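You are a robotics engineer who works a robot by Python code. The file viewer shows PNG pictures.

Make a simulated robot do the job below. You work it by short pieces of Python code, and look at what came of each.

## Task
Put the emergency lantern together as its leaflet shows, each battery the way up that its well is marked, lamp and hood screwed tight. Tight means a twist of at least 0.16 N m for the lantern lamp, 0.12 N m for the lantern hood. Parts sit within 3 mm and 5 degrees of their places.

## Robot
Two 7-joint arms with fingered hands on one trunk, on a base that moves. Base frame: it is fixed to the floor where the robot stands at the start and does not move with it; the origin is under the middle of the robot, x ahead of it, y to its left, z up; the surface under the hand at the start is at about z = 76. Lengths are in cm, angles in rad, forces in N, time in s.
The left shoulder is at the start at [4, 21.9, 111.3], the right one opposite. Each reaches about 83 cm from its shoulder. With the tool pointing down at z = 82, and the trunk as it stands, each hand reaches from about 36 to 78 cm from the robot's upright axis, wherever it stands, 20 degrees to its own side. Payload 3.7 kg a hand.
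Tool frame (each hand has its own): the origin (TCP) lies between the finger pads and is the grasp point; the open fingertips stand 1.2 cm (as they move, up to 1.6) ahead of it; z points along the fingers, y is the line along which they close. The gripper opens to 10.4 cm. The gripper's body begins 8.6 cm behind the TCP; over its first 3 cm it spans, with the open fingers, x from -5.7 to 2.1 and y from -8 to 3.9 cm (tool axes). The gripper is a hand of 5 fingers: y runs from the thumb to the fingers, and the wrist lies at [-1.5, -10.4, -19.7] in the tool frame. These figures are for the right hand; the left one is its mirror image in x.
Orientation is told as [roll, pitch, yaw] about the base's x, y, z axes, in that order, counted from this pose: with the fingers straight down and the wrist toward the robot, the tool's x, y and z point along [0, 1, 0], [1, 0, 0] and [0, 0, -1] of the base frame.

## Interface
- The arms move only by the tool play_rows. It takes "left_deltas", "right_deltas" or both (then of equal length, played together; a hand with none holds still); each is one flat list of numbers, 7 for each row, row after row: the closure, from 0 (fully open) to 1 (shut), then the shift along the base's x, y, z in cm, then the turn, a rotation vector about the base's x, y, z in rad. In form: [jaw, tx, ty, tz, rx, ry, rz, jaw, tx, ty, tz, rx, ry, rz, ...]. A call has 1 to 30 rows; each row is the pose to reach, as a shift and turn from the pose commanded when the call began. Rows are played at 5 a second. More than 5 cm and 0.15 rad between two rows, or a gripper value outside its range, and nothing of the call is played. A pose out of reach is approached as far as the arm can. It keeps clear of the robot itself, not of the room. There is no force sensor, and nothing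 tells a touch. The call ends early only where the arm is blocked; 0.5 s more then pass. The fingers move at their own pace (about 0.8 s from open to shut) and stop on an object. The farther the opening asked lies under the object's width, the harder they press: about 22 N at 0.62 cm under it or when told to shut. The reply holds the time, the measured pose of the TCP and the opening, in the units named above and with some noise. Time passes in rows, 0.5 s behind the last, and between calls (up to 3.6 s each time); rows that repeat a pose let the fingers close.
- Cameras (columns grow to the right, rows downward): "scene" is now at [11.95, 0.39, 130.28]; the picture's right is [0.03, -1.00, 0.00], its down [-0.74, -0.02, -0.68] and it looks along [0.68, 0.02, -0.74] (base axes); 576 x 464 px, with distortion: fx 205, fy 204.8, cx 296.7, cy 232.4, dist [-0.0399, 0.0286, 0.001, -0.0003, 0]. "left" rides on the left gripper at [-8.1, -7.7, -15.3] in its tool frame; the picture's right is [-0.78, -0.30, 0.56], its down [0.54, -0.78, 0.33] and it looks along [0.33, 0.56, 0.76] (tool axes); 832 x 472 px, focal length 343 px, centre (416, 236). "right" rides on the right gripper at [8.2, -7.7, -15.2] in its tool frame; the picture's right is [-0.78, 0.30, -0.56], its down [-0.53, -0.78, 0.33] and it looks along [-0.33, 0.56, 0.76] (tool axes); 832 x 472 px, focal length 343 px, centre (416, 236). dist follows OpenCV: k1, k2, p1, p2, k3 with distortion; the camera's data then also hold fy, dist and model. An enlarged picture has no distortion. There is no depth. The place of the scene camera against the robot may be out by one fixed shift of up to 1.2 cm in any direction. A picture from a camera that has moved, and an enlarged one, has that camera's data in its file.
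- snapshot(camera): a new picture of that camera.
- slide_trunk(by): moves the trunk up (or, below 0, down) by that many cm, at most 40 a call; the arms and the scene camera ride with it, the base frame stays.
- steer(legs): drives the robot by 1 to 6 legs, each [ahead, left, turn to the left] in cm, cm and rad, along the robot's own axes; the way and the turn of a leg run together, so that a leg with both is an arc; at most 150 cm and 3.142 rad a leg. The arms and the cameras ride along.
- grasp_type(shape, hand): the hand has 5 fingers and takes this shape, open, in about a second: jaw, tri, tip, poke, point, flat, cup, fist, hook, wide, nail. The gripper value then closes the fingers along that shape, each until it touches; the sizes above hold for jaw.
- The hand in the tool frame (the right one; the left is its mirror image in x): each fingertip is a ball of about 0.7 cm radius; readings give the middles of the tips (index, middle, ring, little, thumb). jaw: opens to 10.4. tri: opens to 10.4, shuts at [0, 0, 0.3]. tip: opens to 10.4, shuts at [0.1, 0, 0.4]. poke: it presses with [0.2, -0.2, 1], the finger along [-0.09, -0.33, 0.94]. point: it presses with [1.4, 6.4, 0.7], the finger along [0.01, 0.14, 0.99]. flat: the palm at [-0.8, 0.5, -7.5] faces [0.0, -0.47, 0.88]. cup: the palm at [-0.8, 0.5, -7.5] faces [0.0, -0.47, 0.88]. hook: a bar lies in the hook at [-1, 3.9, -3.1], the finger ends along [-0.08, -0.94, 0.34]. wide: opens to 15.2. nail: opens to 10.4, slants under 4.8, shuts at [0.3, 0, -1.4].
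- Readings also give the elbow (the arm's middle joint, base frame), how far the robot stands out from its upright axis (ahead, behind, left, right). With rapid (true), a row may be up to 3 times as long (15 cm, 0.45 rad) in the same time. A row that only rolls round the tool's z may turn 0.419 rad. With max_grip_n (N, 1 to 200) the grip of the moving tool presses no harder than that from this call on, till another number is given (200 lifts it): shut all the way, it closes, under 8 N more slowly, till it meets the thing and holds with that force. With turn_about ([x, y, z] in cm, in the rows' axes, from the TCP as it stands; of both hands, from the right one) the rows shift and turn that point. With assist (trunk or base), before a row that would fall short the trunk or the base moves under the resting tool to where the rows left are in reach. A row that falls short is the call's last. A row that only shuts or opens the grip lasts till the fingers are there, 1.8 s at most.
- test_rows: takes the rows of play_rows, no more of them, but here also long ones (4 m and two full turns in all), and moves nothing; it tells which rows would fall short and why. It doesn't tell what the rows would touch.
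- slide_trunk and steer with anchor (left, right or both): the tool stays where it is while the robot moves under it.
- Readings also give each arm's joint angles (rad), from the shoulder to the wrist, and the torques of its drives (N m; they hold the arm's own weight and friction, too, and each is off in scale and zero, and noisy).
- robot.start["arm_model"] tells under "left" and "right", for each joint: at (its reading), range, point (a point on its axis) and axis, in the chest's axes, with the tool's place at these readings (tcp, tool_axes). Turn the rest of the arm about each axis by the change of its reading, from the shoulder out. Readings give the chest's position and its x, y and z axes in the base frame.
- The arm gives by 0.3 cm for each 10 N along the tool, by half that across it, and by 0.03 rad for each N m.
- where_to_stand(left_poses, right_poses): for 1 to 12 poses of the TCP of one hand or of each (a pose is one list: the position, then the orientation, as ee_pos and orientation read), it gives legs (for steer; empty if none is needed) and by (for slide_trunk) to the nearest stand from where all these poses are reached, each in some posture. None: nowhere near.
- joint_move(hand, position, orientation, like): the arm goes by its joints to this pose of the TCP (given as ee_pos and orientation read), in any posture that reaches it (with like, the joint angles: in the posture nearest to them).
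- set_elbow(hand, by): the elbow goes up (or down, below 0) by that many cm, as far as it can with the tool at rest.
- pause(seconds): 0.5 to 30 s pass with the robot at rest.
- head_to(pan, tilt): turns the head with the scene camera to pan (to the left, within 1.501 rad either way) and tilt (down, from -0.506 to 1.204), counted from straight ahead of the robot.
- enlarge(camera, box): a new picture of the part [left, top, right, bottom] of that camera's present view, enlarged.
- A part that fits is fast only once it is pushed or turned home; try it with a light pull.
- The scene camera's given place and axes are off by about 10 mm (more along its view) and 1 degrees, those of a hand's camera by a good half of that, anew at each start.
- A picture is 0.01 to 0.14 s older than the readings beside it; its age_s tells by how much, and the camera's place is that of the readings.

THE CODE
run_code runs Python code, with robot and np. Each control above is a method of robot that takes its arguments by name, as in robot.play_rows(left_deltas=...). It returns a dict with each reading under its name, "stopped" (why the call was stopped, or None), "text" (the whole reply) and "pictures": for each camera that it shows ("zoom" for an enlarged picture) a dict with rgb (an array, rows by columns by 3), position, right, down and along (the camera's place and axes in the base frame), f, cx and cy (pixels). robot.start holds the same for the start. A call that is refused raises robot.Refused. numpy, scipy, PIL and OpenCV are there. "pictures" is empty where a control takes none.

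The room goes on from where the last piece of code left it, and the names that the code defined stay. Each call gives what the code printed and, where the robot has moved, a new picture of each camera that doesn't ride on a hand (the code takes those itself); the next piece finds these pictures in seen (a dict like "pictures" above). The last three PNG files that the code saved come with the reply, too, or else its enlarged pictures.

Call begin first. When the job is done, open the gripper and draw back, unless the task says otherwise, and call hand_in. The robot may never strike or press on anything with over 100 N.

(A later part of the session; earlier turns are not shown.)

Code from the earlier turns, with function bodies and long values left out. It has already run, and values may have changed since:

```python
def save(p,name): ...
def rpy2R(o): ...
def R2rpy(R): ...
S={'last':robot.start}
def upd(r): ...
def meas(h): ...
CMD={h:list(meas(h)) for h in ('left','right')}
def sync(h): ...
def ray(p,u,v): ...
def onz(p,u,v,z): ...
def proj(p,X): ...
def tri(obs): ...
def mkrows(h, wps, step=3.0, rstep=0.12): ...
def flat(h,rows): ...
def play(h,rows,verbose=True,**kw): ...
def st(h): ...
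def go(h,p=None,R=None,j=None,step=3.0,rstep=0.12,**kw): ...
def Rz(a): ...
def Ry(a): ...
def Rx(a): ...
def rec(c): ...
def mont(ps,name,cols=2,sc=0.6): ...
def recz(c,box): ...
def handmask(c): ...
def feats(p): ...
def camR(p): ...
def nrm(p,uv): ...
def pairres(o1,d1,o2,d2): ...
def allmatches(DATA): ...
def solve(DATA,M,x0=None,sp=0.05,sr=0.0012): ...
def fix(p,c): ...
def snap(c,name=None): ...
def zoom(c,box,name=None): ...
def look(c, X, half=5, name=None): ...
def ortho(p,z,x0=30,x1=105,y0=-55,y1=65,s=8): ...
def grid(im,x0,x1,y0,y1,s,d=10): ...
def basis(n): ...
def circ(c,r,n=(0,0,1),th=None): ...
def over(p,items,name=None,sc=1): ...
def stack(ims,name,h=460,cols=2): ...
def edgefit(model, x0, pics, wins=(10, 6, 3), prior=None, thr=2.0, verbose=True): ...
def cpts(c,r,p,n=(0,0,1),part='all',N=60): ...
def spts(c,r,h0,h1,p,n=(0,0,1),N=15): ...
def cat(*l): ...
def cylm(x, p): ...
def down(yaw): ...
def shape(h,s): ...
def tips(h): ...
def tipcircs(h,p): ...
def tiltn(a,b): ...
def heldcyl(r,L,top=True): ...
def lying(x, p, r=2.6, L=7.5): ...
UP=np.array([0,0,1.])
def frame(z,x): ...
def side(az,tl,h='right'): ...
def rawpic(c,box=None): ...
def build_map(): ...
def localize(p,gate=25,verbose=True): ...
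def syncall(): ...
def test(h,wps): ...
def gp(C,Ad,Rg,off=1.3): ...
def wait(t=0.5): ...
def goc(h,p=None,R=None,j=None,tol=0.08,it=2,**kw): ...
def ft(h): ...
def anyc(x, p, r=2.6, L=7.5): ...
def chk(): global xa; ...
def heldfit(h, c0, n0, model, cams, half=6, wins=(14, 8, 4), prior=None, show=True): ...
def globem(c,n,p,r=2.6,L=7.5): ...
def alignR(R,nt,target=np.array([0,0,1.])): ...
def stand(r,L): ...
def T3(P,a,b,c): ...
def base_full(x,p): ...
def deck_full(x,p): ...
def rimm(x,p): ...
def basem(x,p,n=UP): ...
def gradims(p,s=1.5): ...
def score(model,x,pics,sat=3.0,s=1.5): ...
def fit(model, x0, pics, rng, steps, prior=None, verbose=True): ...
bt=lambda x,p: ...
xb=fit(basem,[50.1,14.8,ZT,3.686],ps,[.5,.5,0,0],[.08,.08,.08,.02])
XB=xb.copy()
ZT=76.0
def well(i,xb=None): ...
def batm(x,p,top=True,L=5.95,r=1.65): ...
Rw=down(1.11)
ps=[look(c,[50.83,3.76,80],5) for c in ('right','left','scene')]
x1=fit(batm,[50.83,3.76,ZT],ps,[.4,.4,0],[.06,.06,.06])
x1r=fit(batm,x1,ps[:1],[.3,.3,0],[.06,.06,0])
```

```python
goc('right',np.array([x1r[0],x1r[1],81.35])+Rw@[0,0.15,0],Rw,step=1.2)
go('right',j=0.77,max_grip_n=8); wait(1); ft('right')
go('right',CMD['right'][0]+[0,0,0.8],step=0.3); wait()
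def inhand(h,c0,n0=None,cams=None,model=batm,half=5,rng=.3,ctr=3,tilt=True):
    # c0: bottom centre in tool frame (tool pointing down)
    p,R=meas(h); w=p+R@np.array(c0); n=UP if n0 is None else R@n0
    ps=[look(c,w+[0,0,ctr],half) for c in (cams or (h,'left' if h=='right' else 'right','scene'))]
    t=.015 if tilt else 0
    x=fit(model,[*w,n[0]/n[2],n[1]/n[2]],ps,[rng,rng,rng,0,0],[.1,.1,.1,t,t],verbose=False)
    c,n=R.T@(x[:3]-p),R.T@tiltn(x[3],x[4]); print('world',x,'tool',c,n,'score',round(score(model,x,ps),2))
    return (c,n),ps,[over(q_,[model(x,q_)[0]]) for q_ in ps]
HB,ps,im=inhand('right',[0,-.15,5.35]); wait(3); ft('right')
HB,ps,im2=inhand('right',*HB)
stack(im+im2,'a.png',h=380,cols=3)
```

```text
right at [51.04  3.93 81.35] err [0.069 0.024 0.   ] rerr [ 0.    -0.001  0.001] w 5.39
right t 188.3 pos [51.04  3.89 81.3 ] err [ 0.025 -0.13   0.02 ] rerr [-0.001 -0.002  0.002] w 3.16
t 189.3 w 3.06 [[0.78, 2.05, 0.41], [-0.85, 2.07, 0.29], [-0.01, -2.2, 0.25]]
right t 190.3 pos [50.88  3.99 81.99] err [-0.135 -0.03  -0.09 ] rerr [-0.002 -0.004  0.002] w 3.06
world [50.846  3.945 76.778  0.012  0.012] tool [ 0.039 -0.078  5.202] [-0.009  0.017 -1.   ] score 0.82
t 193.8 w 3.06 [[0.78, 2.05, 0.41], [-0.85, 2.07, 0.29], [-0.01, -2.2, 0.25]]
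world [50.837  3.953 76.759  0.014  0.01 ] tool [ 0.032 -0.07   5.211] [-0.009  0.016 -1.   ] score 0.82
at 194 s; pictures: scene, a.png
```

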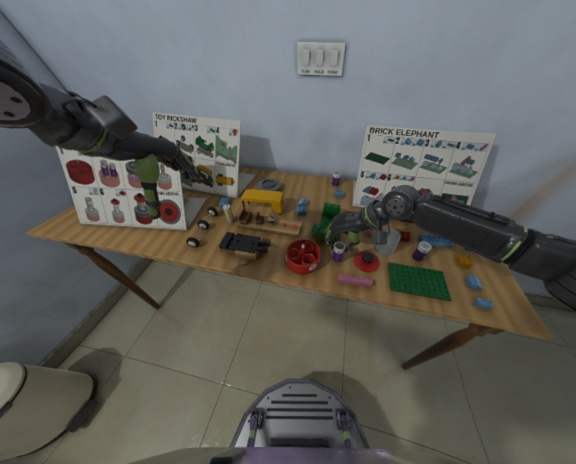

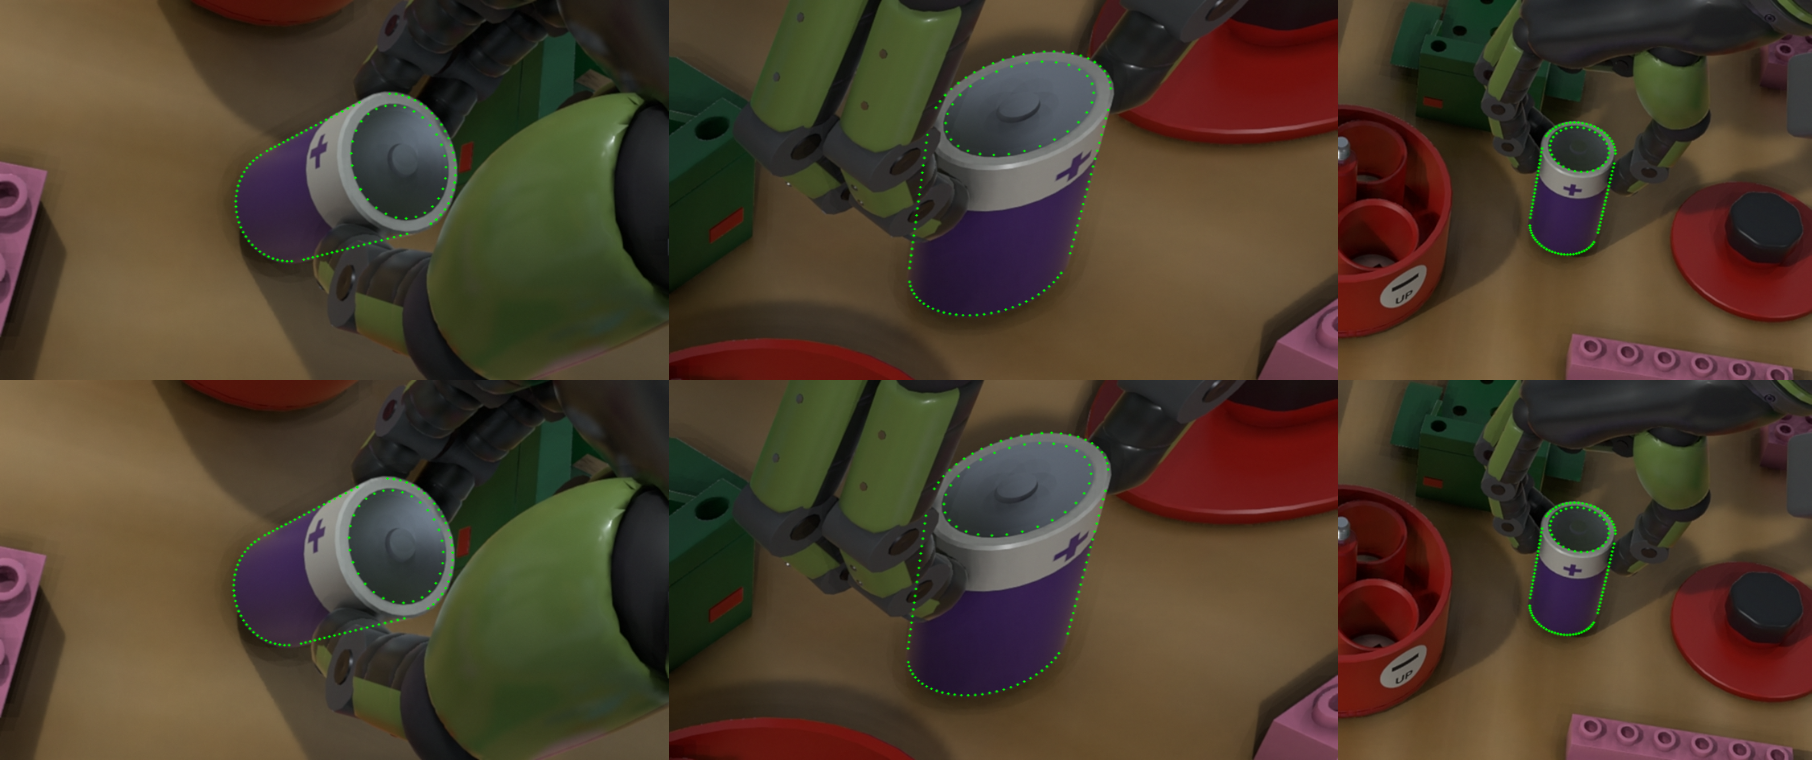

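```python
def anchor(ps,model,x,rng=(.35,.35,0,0),steps=(.07,.07,0,0)):
    # shift each camera so that the fixed part lies at x
    out=[]
    for q_ in ps:
        y=fit(model,x,[q_],rng,steps,verbose=False); q2=dict(q_); q2['position']=q_['position']+(np.array(x[:3])-y[:3]); out.append(q2)
        print('  ',q_['cam'],'shift',np.array(x[:3])-y[:3],'score',round(score(model,y,[q_]),2))
    return out
def put(h,H,target,R,**kw):
    R=alignR(R,H[1]); return goc(h,np.array(target)-R@H[0],R,**kw)
def rel(h,H,model,fixed,xf,cams=('right','left','scene'),half=6.5,ctr=1.5,rng=.3,**kw):
    p,R=meas(h); w=p+R@H[0]; n=R@H[1]
    ps=anchor([look(c,w+[0,0,ctr],half) for c in cams],fixed,xf,**kw)
    x=fit(model,[*w,n[0]/n[2],n[1]/n[2]],ps,[rng,rng,rng/1.5,0,0],[.1,.1,.1,.015,.015])
    return x,ps,[over(q_,[model(x,q_)[0],fixed(xf,q_)[0]]) for q_ in ps]
go('right',CMD['right'][0]+[0,0,5.5],step=0.8)
W=well(1); put('right',HB,W+[0,0,1.8],Rw,step=1); put('right',HB,W+[0,0,0.7],Rw,step=0.5)
x,ps,im=rel('right',HB,batm,basem,XB); print('off',x[:3]-W)
stack(im,'a.png',h=460)
```

```text
right t 195.6 pos [50.95  3.93 87.56] err [-0.065 -0.09  -0.02 ] rerr [ 0.001 -0.003  0.002] w 3.06
right at [52.56 13.69 87.45] err [-0.01  -0.033  0.036] rerr [ 0.005 -0.005  0.003] w 3.06
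right at [52.34 13.73 86.26] err [-0.23   0.007 -0.054] rerr [ 0.006 -0.005  0.002] w 3.06
   right shift [0.073 0.147 0.   ] score 0.73
   left shift [0.03  0.011 0.   ] score 0.64
   scene shift [-0.012  0.038  0.   ] score 0.74
fit [52.443 13.917 81.209 -0.015  0.004] score 0.758
off [-0.147  0.191  0.806]
at 203 s; pictures: scene, a.png
```

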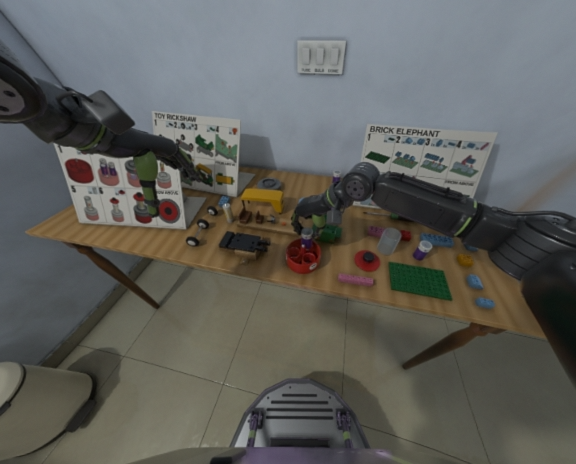

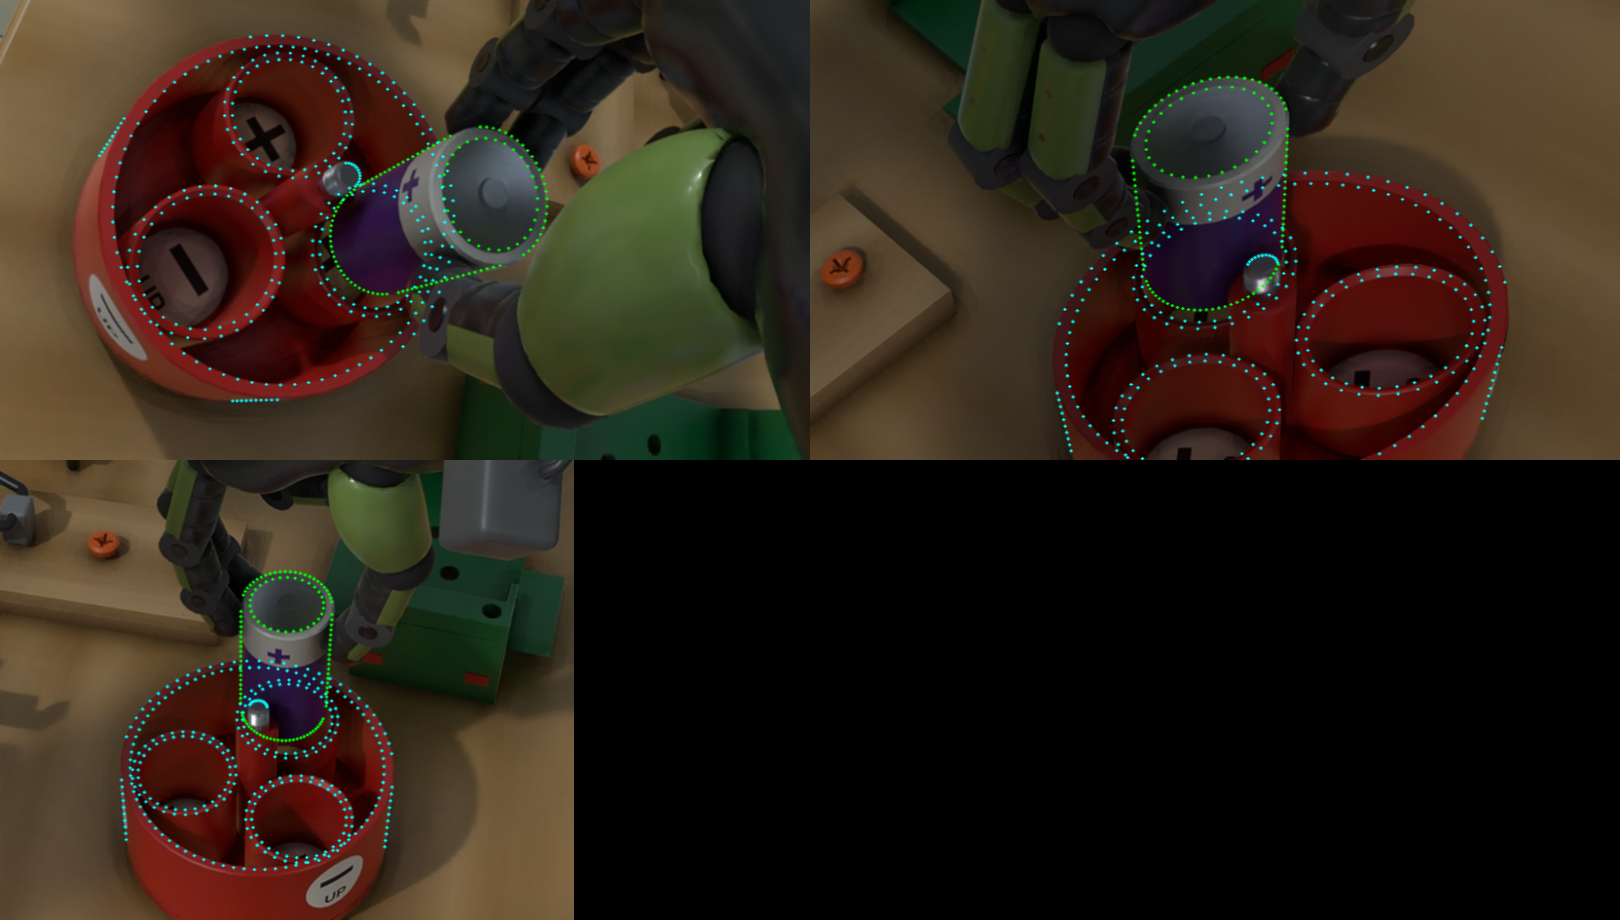

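```python
def servo(h,H,model,fixed,xf,target,tol=0.06,n=5,gain=0.8,**kw):
    for i in range(n):
        x,ps,im=rel(h,H,model,fixed,xf,**kw); d=np.array(target)-x[:3]; print('off',-d,'tilt',x[3:5],'| tcp',meas(h)[0],'cmd',CMD[h][0])
        if (np.linalg.norm(d[:2])<tol and abs(d[2])<0.15) or i==n-1 or np.linalg.norm(d)>1.2: break
        go(h,CMD[h][0]+gain*d,verbose=False); wait()
    return x,im
def anchor(ps,model,x,rng=(.35,.35,0,0),steps=(.07,.07,0,0)):
    out=[];txt=''
    for q_ in ps:
        y=fit(model,x,[q_],rng,steps,verbose=False); q2=dict(q_); q2['position']=q_['position']+(np.array(x[:3])-y[:3]); out.append(q2)
        txt+=' %s %s %.2f'%(q_['cam'],np.round(np.array(x[:2])-y[:2],2),score(model,y,[q_]))
    print('  shifts',txt); return out
x,im=servo('right',HB,batm,basem,XB,W+[0,0,0.45])
stack(im,'a.png',h=380,cols=3)
```

```text
shifts  right [0.08 0.14] 0.73 left [0.02 0.01] 0.64 scene [-0.01  0.04] 0.73
fit [52.445 13.917 81.22  -0.016  0.004] score 0.758
off [-0.145  0.191  0.367] tilt [-0.016  0.004] | tcp [52.34 13.73 86.26] cmd [52.534 13.755 86.355]
  shifts  right [0.1  0.05] 0.74 left [ 0.02 -0.  ] 0.64 scene [-0.03  0.01] 0.74
fit [52.519 13.752 80.951 -0.003  0.003] score 0.762
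off [-0.071  0.026  0.098] tilt [-0.003  0.003] | tcp [52.63 13.62 86.05] cmd [52.65  13.602 86.061]
  shifts  right [0.05 0.02] 0.75 left [ 0.01 -0.  ] 0.61 scene [-0.04  0.01] 0.74
fit [52.564 13.742 80.87   0.009 -0.   ] score 0.764
off [-0.026  0.016  0.018] tilt [ 0.009 -0.   ] | tcp [52.72 13.38 85.91] cmd [52.707 13.581 85.982]
at 205 s; pictures: scene, a.png
```

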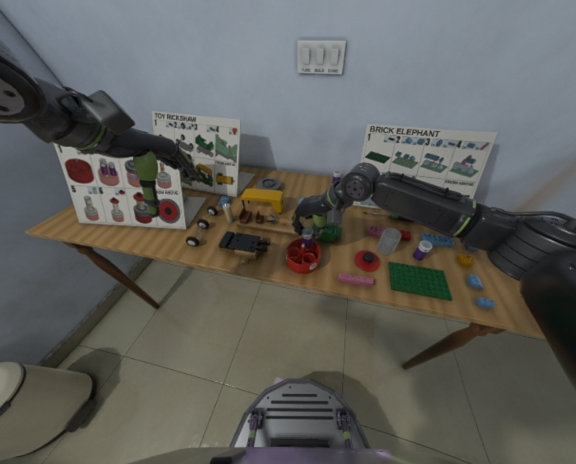

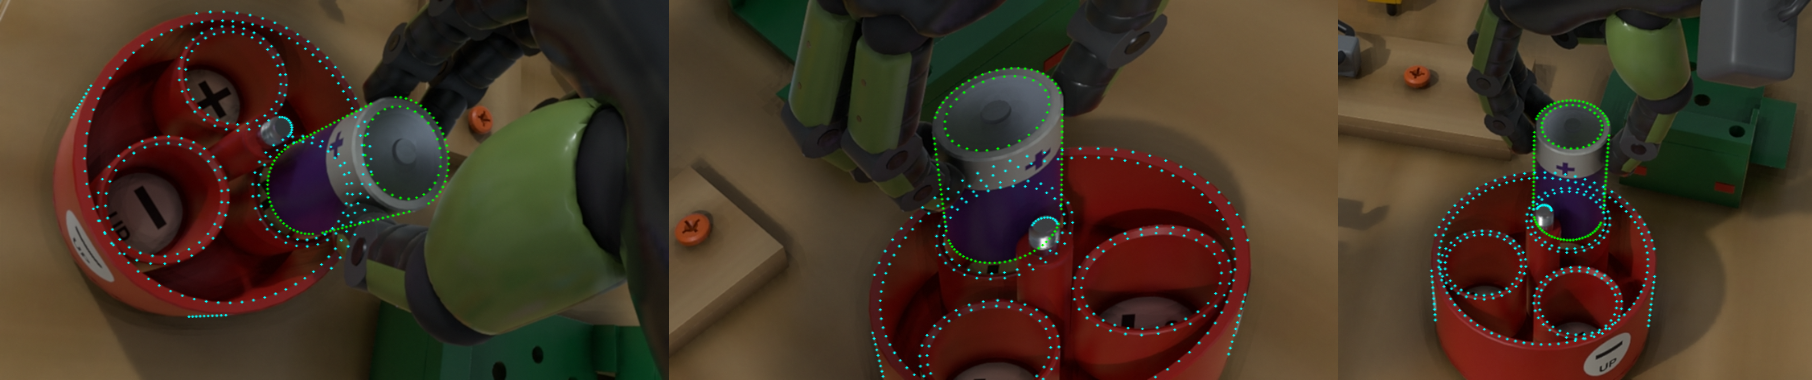

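```python
go('right',CMD['right'][0]+[0,0,-1.3],step=0.25); wait()
def batup(x,p): # upper part only
    n=tiltn(x[3],x[4]) if len(x)>3 else UP; c=np.array(x[:3]); L=5.95
    return cat(spts(c,1.65,4.0,L-0.4,p,n,N=10),cpts(c+n*L,1.62,p,n,'far',50),cpts(c+n*L,1.33,p,n,'all',40))
x,ps,im=rel('right',HB,batup,basem,XB,ctr=3); print(x[:3]-W)
stack(im,'a.png',h=380,cols=3)
```

```text
right t 206.8 pos [52.72 13.61 84.6 ] err [ 0.013  0.029 -0.082] rerr [-0.    -0.     0.001] w 3.04
  shifts  right [-0.02  0.12] 0.71 left [ 0.03 -0.01] 0.61 scene [-0.03  0.01] 0.74
fit [52.703 13.721 79.567 -0.011  0.001] score 0.821
[ 0.113 -0.005 -0.835]
at 207 s; pictures: scene, a.png
```

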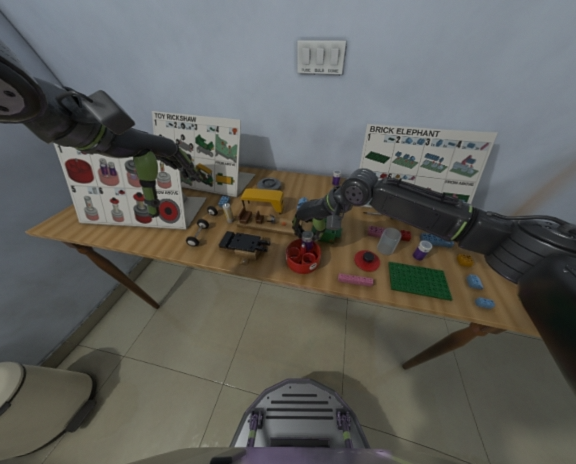

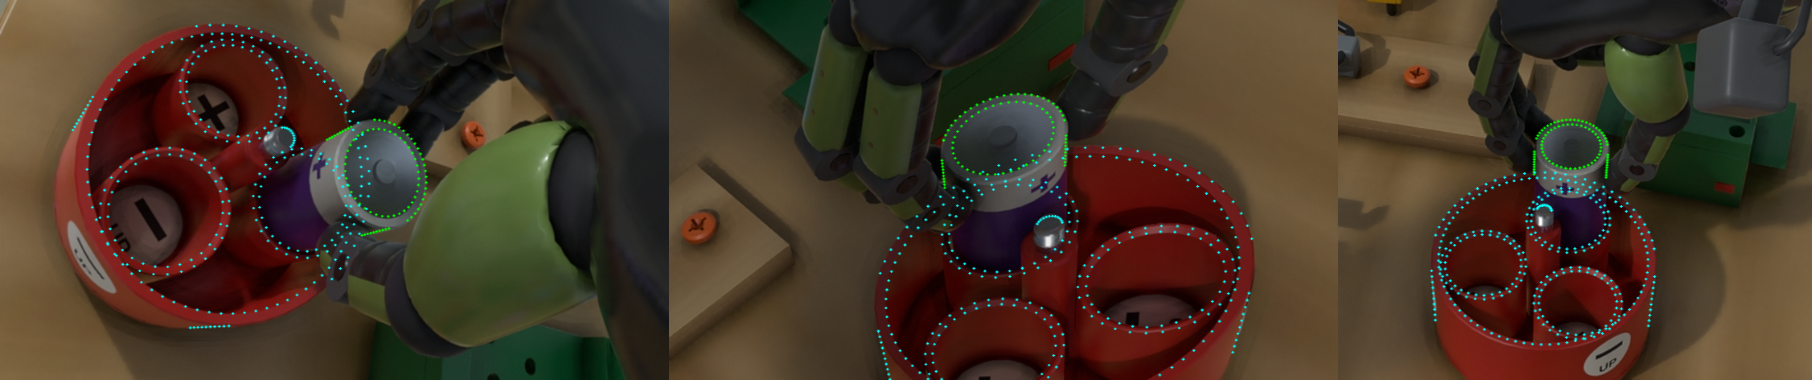

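```python
go('right',CMD['right'][0]+[-0.04,0,-2.8],step=0.4); wait()
x,ps,im=rel('right',HB,batup,basem,XB,ctr=4)
go('right',j=0.6); wait()
go('right',CMD['right'][0]+[0,0,6],step=1); wait()
ps=[look(c,[50,15,81],6.5) for c in ('right','left','scene')]
xb=fit(basem,XB,ps,[.3,.3,0,0],[.08,.08,.08,.02])
x=fit(batup,[W[0],W[1],76.5],anchor(ps,basem,XB),[.2,.2,.4],[.08,.08,.08]); print(x-W)
stack(im+[over(q_,[batup(x,q_)[0]]) for q_ in ps],'a.png',h=380,cols=3)
```

```text
right t 209.3 pos [52.67 13.52 81.82] err [ 0.003 -0.061 -0.062] rerr [0.001 0.001 0.001] w 2.94
  shifts  right [-0.01  0.13] 0.62 left [0.04 0.02] 0.62 scene [0.03 0.03] 0.64
fit [52.626 13.654 76.76  -0.015  0.017] score 0.824
right t 211.1 pos [52.67 13.53 81.87] err [ 0.003 -0.051 -0.012] rerr [-0.    -0.     0.001] w 4.28
right t 213.2 pos [52.55 13.61 87.84] err [-0.117  0.029 -0.042] rerr [-0.    -0.     0.001] w 4.29
fit [50.104 14.894 76.011  3.726] score 0.727
  shifts  right [0.01 0.07] 0.77 left [0.03 0.04] 0.70 scene [-0.01  0.05] 0.73
fit [52.546 13.718 76.703] score 0.881
[-0.044 -0.008 -3.699]
at 214 s; pictures: scene, a.png
```

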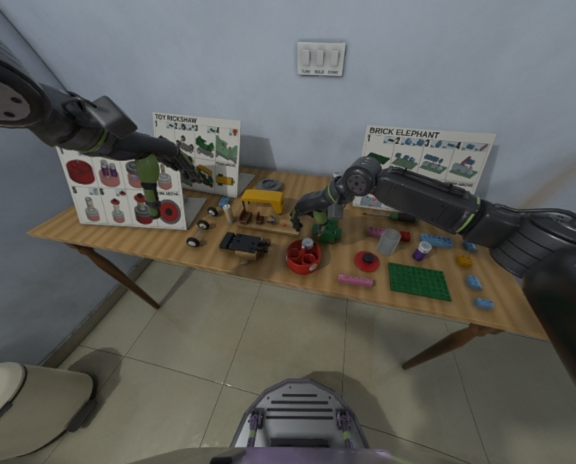

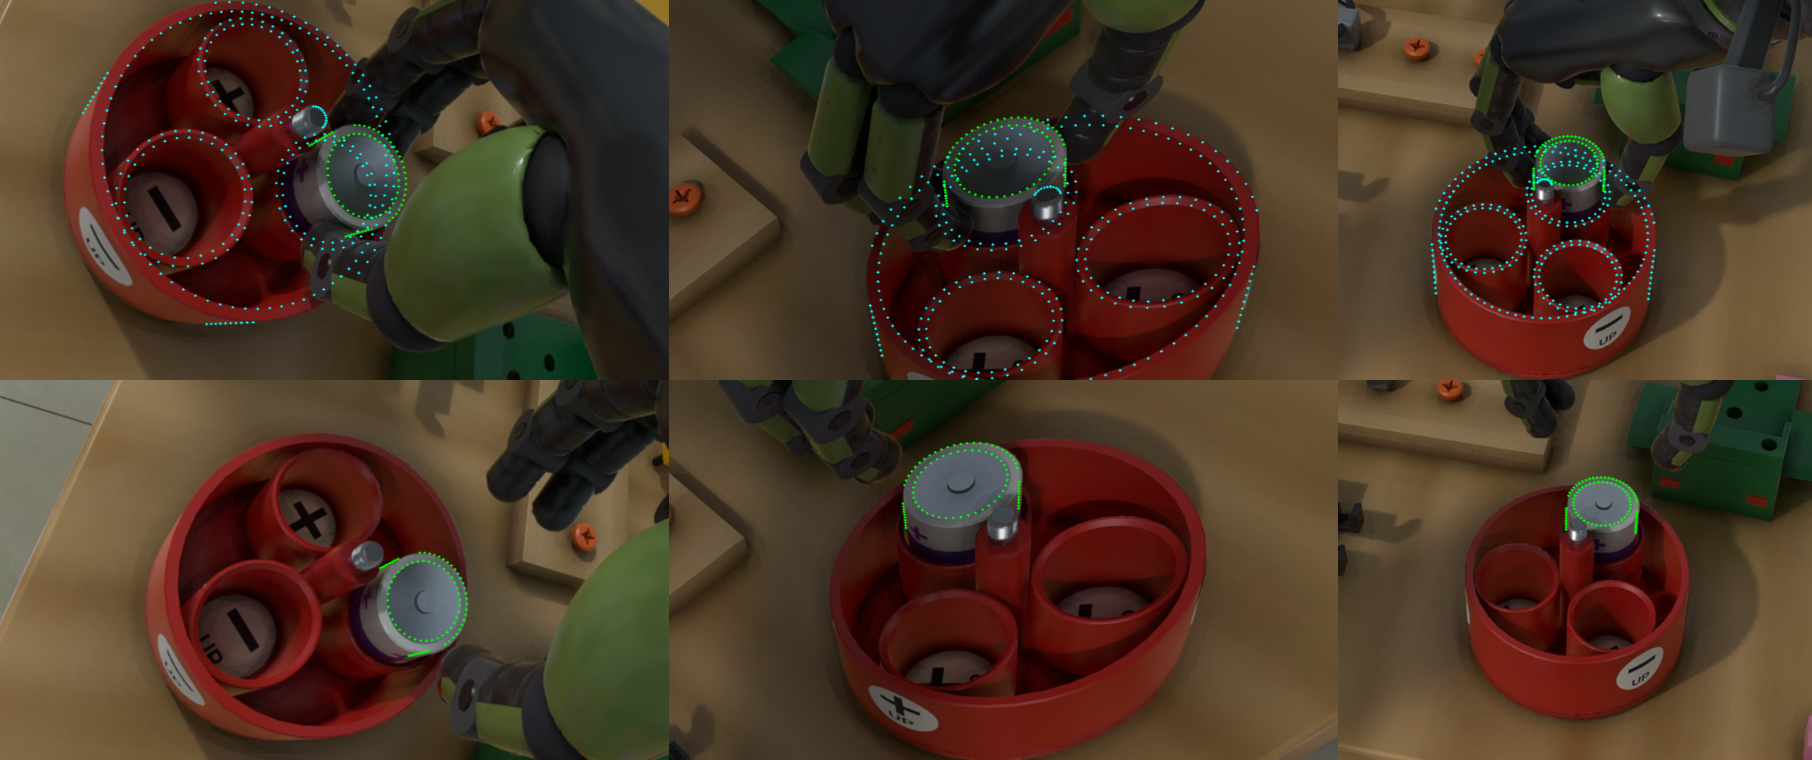

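```python
XB=np.array([50.10,14.91,76.0,3.727])
o,d=ray(ps[0],310*472/380,139*472/380); w2=well(2); t=((w2-o)[:2]@d[:2])/(d[:2]@d[:2]); print('floor mark',o+t*d,w2)
RHr=frame([0,1,0],[0,0,1]); RHl=frame([0,-1,0],[0,0,-1])
print(RHr[:,1],RHl[:,1])
R2=down(0.6)
print(test('right',[(np.array([51,-21.7,90.]),R2,.5),(np.array([51,-21.7,81.]),R2,.5),(np.array([51,-21.7,93.]),R2,.5),(np.array([51,5,93.]),RHr,.5)]))
print(test('left',[(np.array([51,20,95.]),RHl,.5),(np.array([51,9,93.]),RHl,.5),(np.array([50,14,95.]),down(-0.98),.5),(np.array([48,13.4,82.]),down(-0.98),.5)]))
go('right',[52,0,93],down(0.8),0.48)
go('right',[51.2,-21.74,92],R2); go('right',[51.2,-21.74,86]); wait()
ps=[look(c,[51.2,-21.74,80],5) for c in ('right','scene')]
x2=fit(batm,[51.2,-21.74,ZT],ps,[.4,.4,0],[.06,.06,.06])
x2r=fit(batm,[*x2[:2],75.97],ps[:1],[.3,.3,0],[.06,.06,0])
stack([over(q_,[batm(x2,q_)[0]]) for q_ in ps],'a.png',h=380,cols=3)
```

```text
floor mark [50.004 17.604 77.936] [49.929 17.681 80.4  ]
[1. 0. 0.] [1. 0. 0.]
every row is in reach
every row is in reach
right t 215.3 pos [51.92 -0.14 92.94] err [-0.08 -0.14 -0.06] rerr [0.003 0.    0.003] w 5.28
right t 217.9 pos [ 51.06 -21.72  91.89] err [-0.14  0.02 -0.11] rerr [ 0.     0.001 -0.   ] w 5.28
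right t 218.7 pos [ 51.12 -21.71  85.82] err [-0.08  0.03 -0.18] rerr [0.003 0.001 0.002] w 5.28
fit [ 51.579 -22.215  76.094] score 0.909
fit [ 51.614 -22.226  75.97 ] score 0.846
at 219 s; pictures: scene, a.png
```

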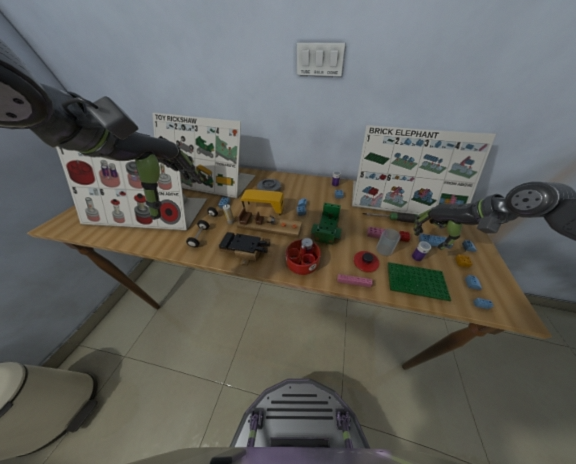

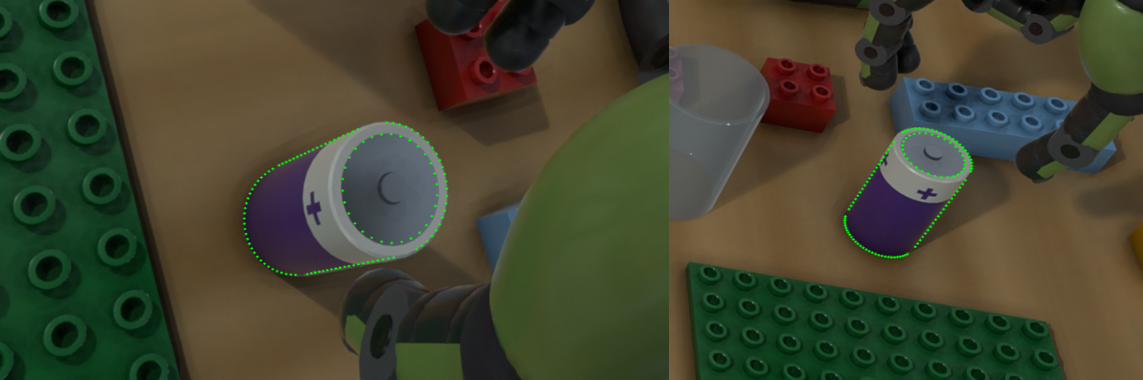

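```python
go('right',np.array([51.6,-22.22,80.9])+R2@[0,0.12,0],R2,step=1.2); wait()
go('right',j=0.77,max_grip_n=14); wait(1); ft('right')
go('right',CMD['right'][0]+[0,0,0.8],step=0.3); wait()
HB,ps,im=inhand('right',[0,-.1,4.9],cams=('right','scene')); wait(4); ft('right')
HB,ps,im2=inhand('right',*HB,cams=('right','scene'))
stack(im+im2,'a.png',h=380,cols=2)
```

```text
right t 220.7 pos [ 51.67 -22.24  80.86] err [-0.029 -0.088 -0.04 ] rerr [0.002 0.    0.002] w 5.28
right t 222.5 pos [ 51.6  -22.19  80.76] err [-0.099 -0.038 -0.14 ] rerr [ 0.     0.001 -0.   ] w 2.92
t 223.5 w 2.92 [[0.93, 2.03, 0.28], [-0.91, 2.04, 0.33], [-0.07, -2.01, 0.23]]
right t 224.5 pos [ 51.74 -22.16  81.64] err [ 0.041 -0.008 -0.06 ] rerr [0.002 0.003 0.002] w 2.9
world [ 51.66  -22.119  76.933   0.01    0.002] tool [ 0.067 -0.024  4.717] [-0.001  0.008 -1.   ] score 0.81
t 229.0 w 2.9 [[0.93, 2.03, 0.28], [-0.91, 2.04, 0.33], [-0.07, -2.01, 0.23]]
world [ 51.643 -22.084  76.912   0.014  -0.005] tool [ 0.106 -0.018  4.728] [-0.009  0.007 -1.   ] score 0.82
at 229 s; pictures: scene, a.png
```

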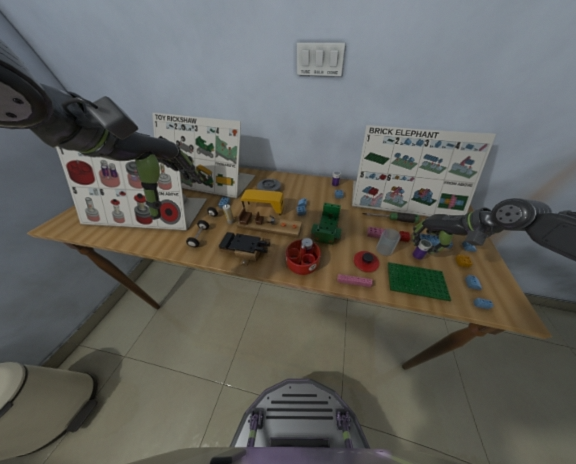

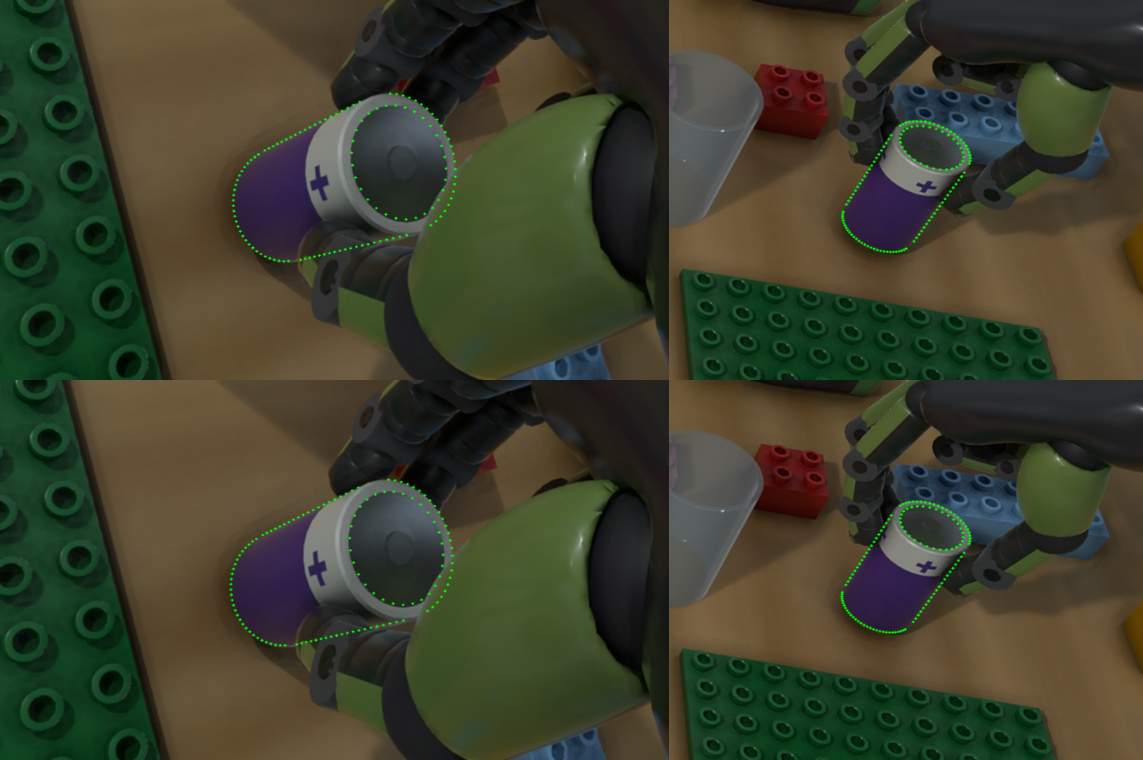

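```python
shape('left','tri')
go('left',[52,22,94],RHl,0.45); print(S['last']['left_elbow'])
go('right',[51.7,-22.1,92],step=1); go('right',[52,1,93],step=1.2); ft('right')
go('right',[52,3,93],RHr,rstep=0.06); wait(); ft('right'); print(S['last']['right_elbow'])
def batg(c,n,p,L=5.95,r=1.65):
    # c: minus end centre, n: toward plus end
    l=[spts(c,r,0.3,L-0.3,p,n,N=20)]
    if (p['position']-c)@n<0: l+=[cpts(c+0.03*n,r-0.03,p,n,'far',50)]
    else: l+=[cpts(c+0.03*n,r-0.03,p,n,'near',50)]
    if (p['position']-c-n*L)@n>0: l+=[cpts(c+n*L,r-0.03,p,n,'far',50),cpts(c+n*L,1.33,p,n,'all',30)]
    else: l+=[cpts(c+n*L,r-0.03,p,n,'near',50)]
    return cat(*l)
def fitg(model,c0,n0,ps,rng=.3,tilt=.02):
    a_,b_,n_=basis(n0)
    def un(x):
        n=n_+x[3]*a_+x[4]*b_; return np.array(x[:3]),n/np.linalg.norm(n)
    m=lambda x,q: model(*un(x),q)
    x=fit(m,[*c0,0,0],ps,[rng,rng,rng,0,0],[.1,.1,.1,tilt,tilt],verbose=False); c,n=un(x)
    print('c',c,'n',n,'score',round(score(m,x,ps),2)); return c,n,[over(q,[m(x,q)[0]]) for q in ps]
p,R=meas('right'); c,n=p+R@HB[0],R@HB[1]
ps=[look(cc,c+3*n,5) for cc in ('right','left','scene')]
c,n,im=fitg(batg,c,n,ps); stack(im,'a.png',h=380,cols=3)
```

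```text
[[-0.94, 5.74, 0.32], [0.93, 5.9, 0.37], [2.46, -0.81, -4.98], [3.67, -0.91, -5.52], [0.02, -5.9, 0.14]]
left t 233.8 pos [52.1  21.91 94.06] err [ 0.1  -0.09  0.06] rerr [0.006 0.002 0.001] w 5.62
[17.2, 58.58, 91.82]
right t 236.4 pos [ 51.72 -22.23  91.87] err [ 0.02 -0.13 -0.13] rerr [ 0.003  0.001 -0.001] w 2.9
right t 241.3 pos [51.97  1.02 93.02] err [-0.03  0.02  0.02] rerr [0.001 0.003 0.001] w 2.87
t 241.3 w 2.87 [[0.96, 1.86, 0.24], [-0.83, 2.1, 0.32], [0.08, -2.11, 0.28]]
right t 247.5 pos [51.87  2.94 92.85] err [-0.13 -0.06 -0.15] rerr [-0.001 -0.002 -0.001] w 2.9
t 248.0 w 2.9 [[0.96, 1.86, 0.24], [-0.83, 2.1, 0.32], [-0.03, -2.12, 0.22]]
[14.73, -28.65, 92.51]
c [52.025  7.668 92.639] n [ 0.009 -1.     0.016] score 0.61
at 248 s; pictures: scene, a.png
```

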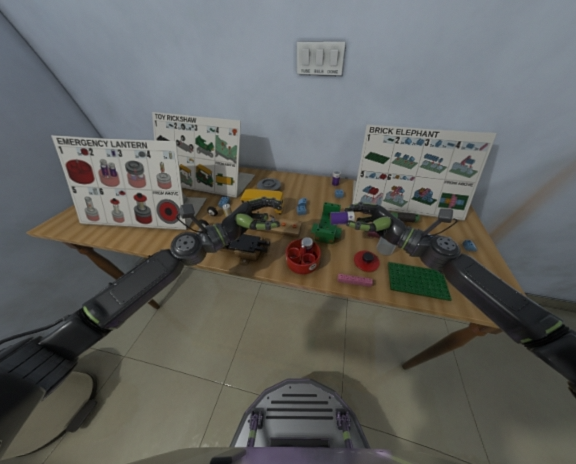

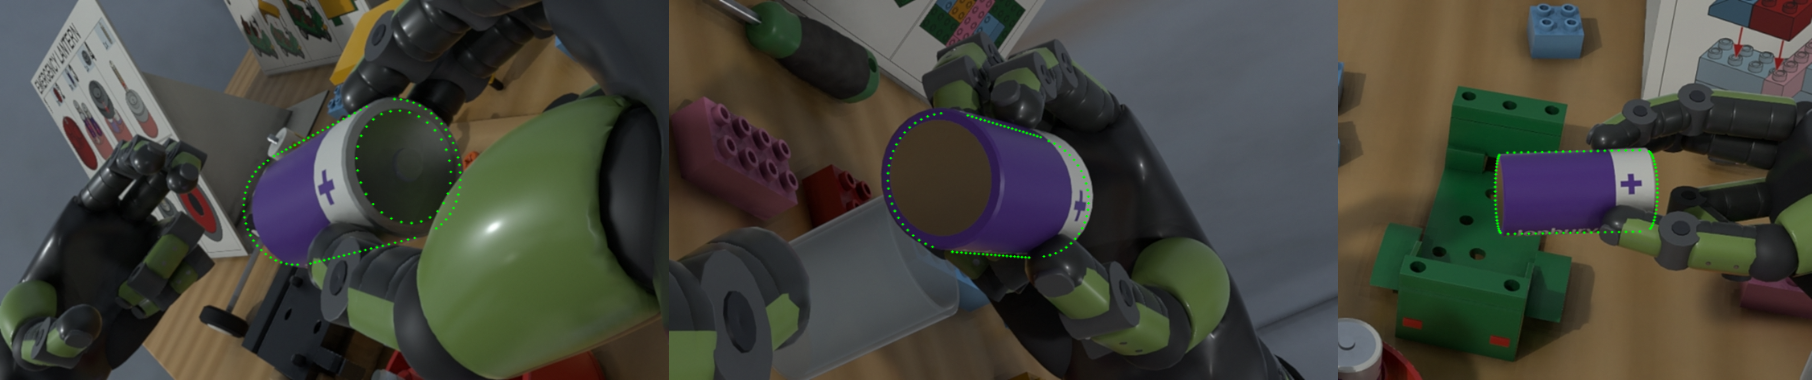

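```python
go('left',[52.1,10,92.75],step=1.5); wait()
ps=[look(cc,c+2*n,5) for cc in ('left','right','scene')]
def batg(c,n,p,L=5.95,r=1.65):
    l=[spts(c,r,0.3,L-0.3,p,n,N=20)]
    if (p['position']-c)@n<0: l+=[cpts(c+0.03*n,r-0.03,p,n,'far',50),cpts(c,1.33,p,n,'all',40)]
    else: l+=[cpts(c+0.03*n,r-0.03,p,n,'near',50)]
    if (p['position']-c-n*L)@n>0: l+=[cpts(c+n*L,r-0.03,p,n,'far',50),cpts(c+n*L,1.33,p,n,'all',30)]
    else: l+=[cpts(c+n*L,r-0.03,p,n,'near',50)]
    return cat(*l)
c,n,im=fitg(batg,c,n,[ps[0],ps[2]])
c2,n2,_=fitg(batg,c,n,[ps[1],ps[2]])
p,R=meas('left'); print('in left tool',R.T@(c-p),R.T@n)
stack([over(q_,[batg(c,n,q_)[0]]+tipcircs('left',q_)) for q_ in ps],'a.png',h=380,cols=3)
```

```text
left t 250.3 pos [52.22 10.03 92.75] err [0.12 0.03 0.  ] rerr [0.004 0.002 0.001] w 5.62
c [52.166  7.629 92.441] n [ 0.016 -1.     0.013] score 0.79
c [52.126  7.67  92.479] n [-0.005 -0.999  0.045] score 0.76
in left tool [ 0.29  -0.035  2.422] [-0.017  0.015  1.   ]
at 251 s; pictures: scene, a.png
```

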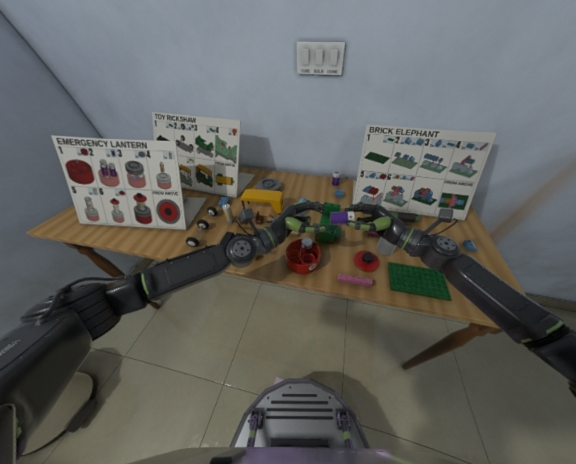

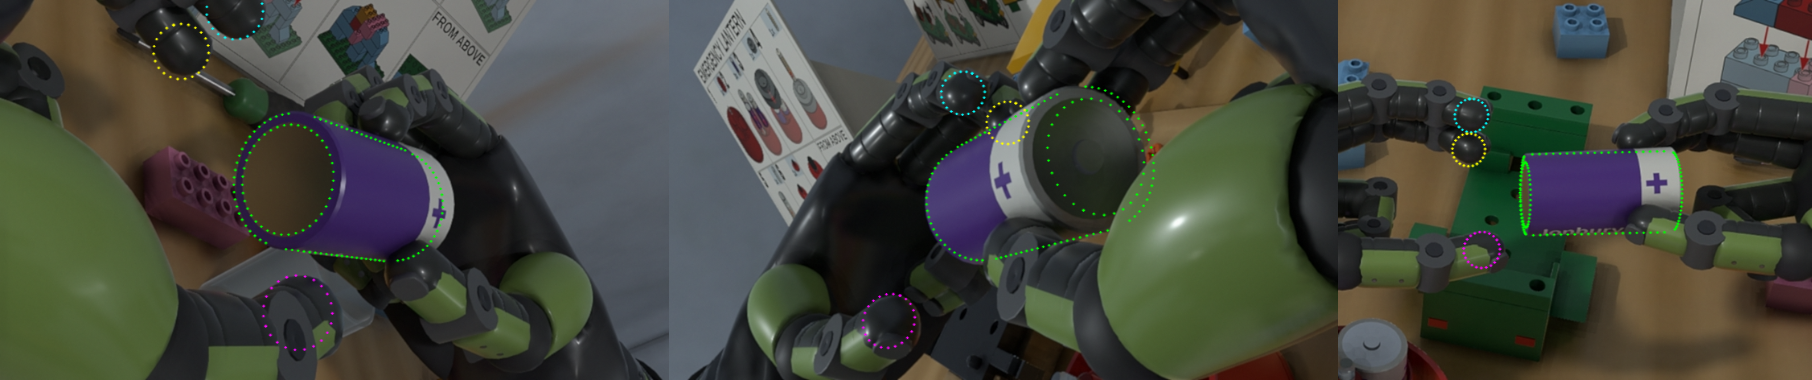

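```python
go('left',[52.15,6.95,92.52],step=1); 
go('left',j=0.77,max_grip_n=14); wait(0.6); ft('left'); ft('right')
im=[look(cc,c+2*n,5)['rgb'] for cc in ('left','right','scene')]
stack(im,'a.png',h=380,cols=3)
```

```text
left t 252.0 pos [52.22  6.84 92.48] err [ 0.07 -0.11 -0.04] rerr [0.004 0.    0.001] w 5.62
left t 253.3 pos [52.13  6.96 92.53] err [-0.02  0.01  0.01] rerr [ 0.006  0.002 -0.001] w 3.17
t 253.9 w 2.85 [[-0.81, 2.03, 0.41], [0.91, 1.98, 0.3], [-0.04, -2.25, 0.37]]
t 253.9 w 2.82 [[0.88, 2.02, 0.28], [-0.83, 2.1, 0.32], [-0.04, -1.98, 0.32]]
at 254 s; pictures: scene, a.png
```

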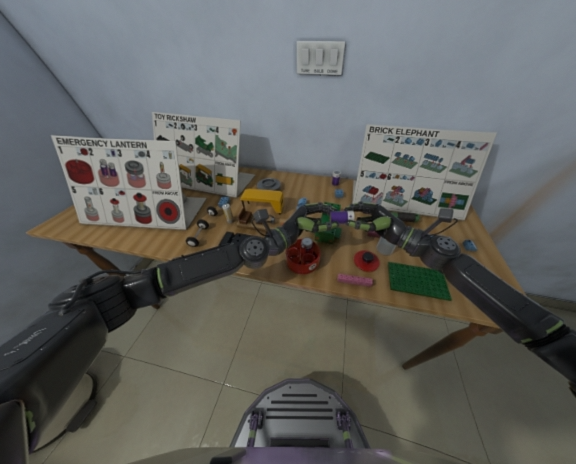

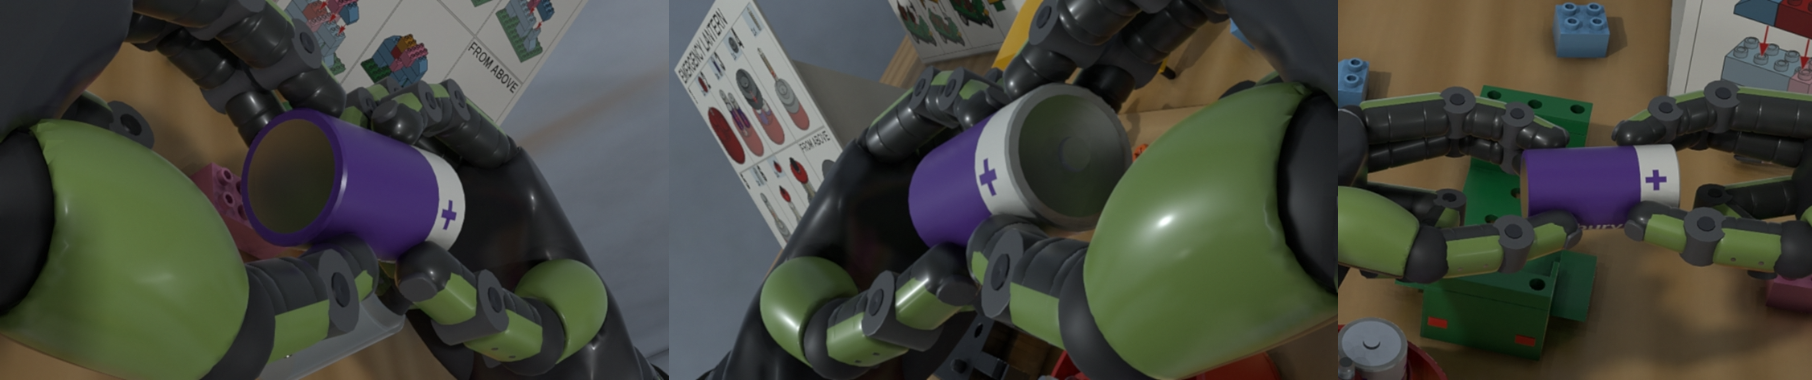

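```python
go('right',j=0.45); go('right',CMD['right'][0]+[0,-9,1],step=2.5); ft('left')
RL=down(-0.98)
go('left',[50.5,9,92],RL,rstep=0.08); wait(); ft('left'); print(S['last']['left_elbow'])
go('right',[48,-10,97],down(0.9)); wait()
def batmf(x,p):  # flipped: shoulder at the bottom
    return batm(x,p)
HL,ps,im=inhand('left',[0,-.1,5.35],rng=.5)
stack(im,'a.png',h=380,cols=3)
```

```text
right t 256.0 pos [52.13  2.99 92.78] err [ 0.13 -0.01 -0.22] rerr [ 0.    -0.    -0.002] w 5.72
right t 257.4 pos [51.93 -6.07 94.05] err [-0.07 -0.07  0.05] rerr [ 0.    -0.    -0.004] w 5.72
t 257.4 w 2.84 [[-0.81, 2.03, 0.41], [0.91, 1.98, 0.3], [-0.06, -2.18, 0.29]]
left t 262.3 pos [50.62  8.96 92.05] err [ 0.12 -0.04  0.05] rerr [ 0.002 -0.001 -0.   ] w 2.8
t 262.8 w 2.8 [[-0.81, 2.03, 0.41], [0.9, 2.03, 0.45], [0.03, -2.21, 0.34]]
[33.26, 42.17, 124.02]
right t 266.3 pos [ 47.89 -10.08  96.89] err [-0.11 -0.08 -0.11] rerr [-0.    -0.002 -0.   ] w 5.72
world [50.281  8.939 86.859  0.031 -0.017] tool [-0.299 -0.158  5.171] [ 0.016  0.03  -0.999] score 0.86
at 267 s; pictures: scene, a.png
```

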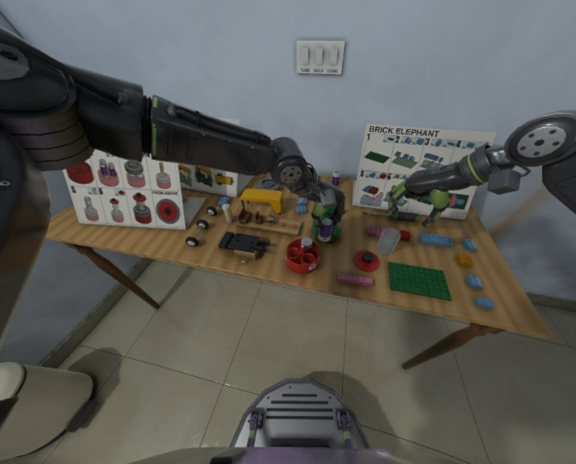

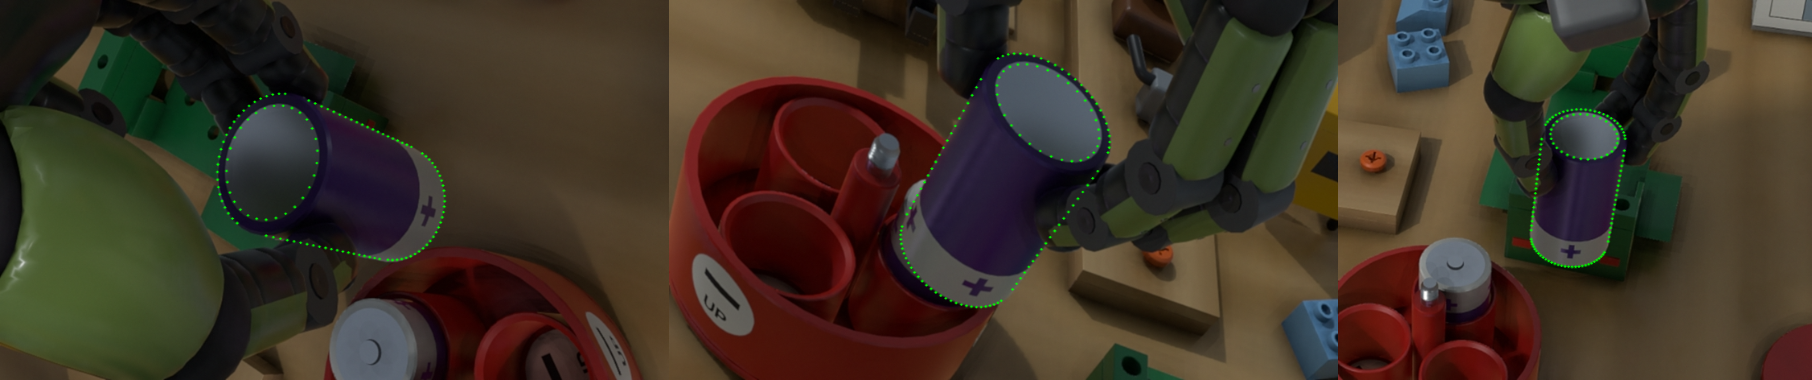

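```python
def put(h,H,target,R,**kw):
    R=alignR(R,H[1]); r=go(h,np.array(target)-R@H[0],R,**kw); wait(); return r
W=well(0)
put('left',HL,W+[0,0,5.5],RL,step=1); put('left',HL,W+[0,0,1.0],RL,step=0.7)
x,im=servo('left',HL,batm,basem,XB,W+[0,0,0.55])
stack(im,'a.png',h=380,cols=3)
```

```text
left t 268.6 pos [48.   13.47 91.01] err [ 0.036 -0.025 -0.068] rerr [ 0.005 -0.002 -0.002] w 2.74
left t 270.8 pos [47.98 13.5  86.54] err [ 0.016  0.005 -0.038] rerr [ 0.005 -0.002 -0.002] w 2.74
  shifts  right [-0.04 -0.03] 0.45 left [0.03 0.02] 0.43 scene [ 0.01 -0.01] 0.46
fit [47.915 13.342 81.415 -0.007 -0.002] score 0.824
off [ 0.129 -0.034  0.465] tilt [-0.007 -0.002] | tcp [47.99 13.49 86.57] cmd [47.964 13.495 86.578]
  shifts  right [-0.02 -0.02] 0.45 left [ 0.07 -0.03] 0.42 scene [ 0.   -0.01] 0.48
fit [47.889 13.382 81.053 -0.011 -0.006] score 0.792
off [0.103 0.005 0.103] tilt [-0.011 -0.006] | tcp [47.9  13.42 86.26] cmd [47.861 13.522 86.206]
  shifts  right [-0.02 -0.02] 0.46 left [-0.08  0.15] 0.42 scene [0.01 0.01] 0.49
fit [47.721 13.421 80.911 -0.006 -0.005] score 0.778
off [-0.066  0.044 -0.039] tilt [-0.006 -0.005] | tcp [47.89 13.34 86.06] cmd [47.779 13.517 86.124]
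  shifts  right [-0.04 -0.02] 0.45 left [-0.04 -0.01] 0.42 scene [ 0.02 -0.03] 0.48
fit [47.944 13.36  80.988 -0.045  0.003] score 0.787
off [ 0.158 -0.016  0.038] tilt [-0.045  0.003] | tcp [47.86 13.31 86.09] cmd [47.831 13.482 86.155]
  shifts  right [-0.01  0.01] 0.45 left [-0.02 -0.03] 0.43 scene [-0.01  0.05] 0.49
fit [47.779 13.323 80.95  -0.029  0.013] score 0.819
off [-0.007 -0.053 -0.   ] tilt [-0.029  0.013] | tcp [47.68 13.44 86.14] cmd [47.705 13.494 86.125]
at 276 s; pictures: scene, a.png
```

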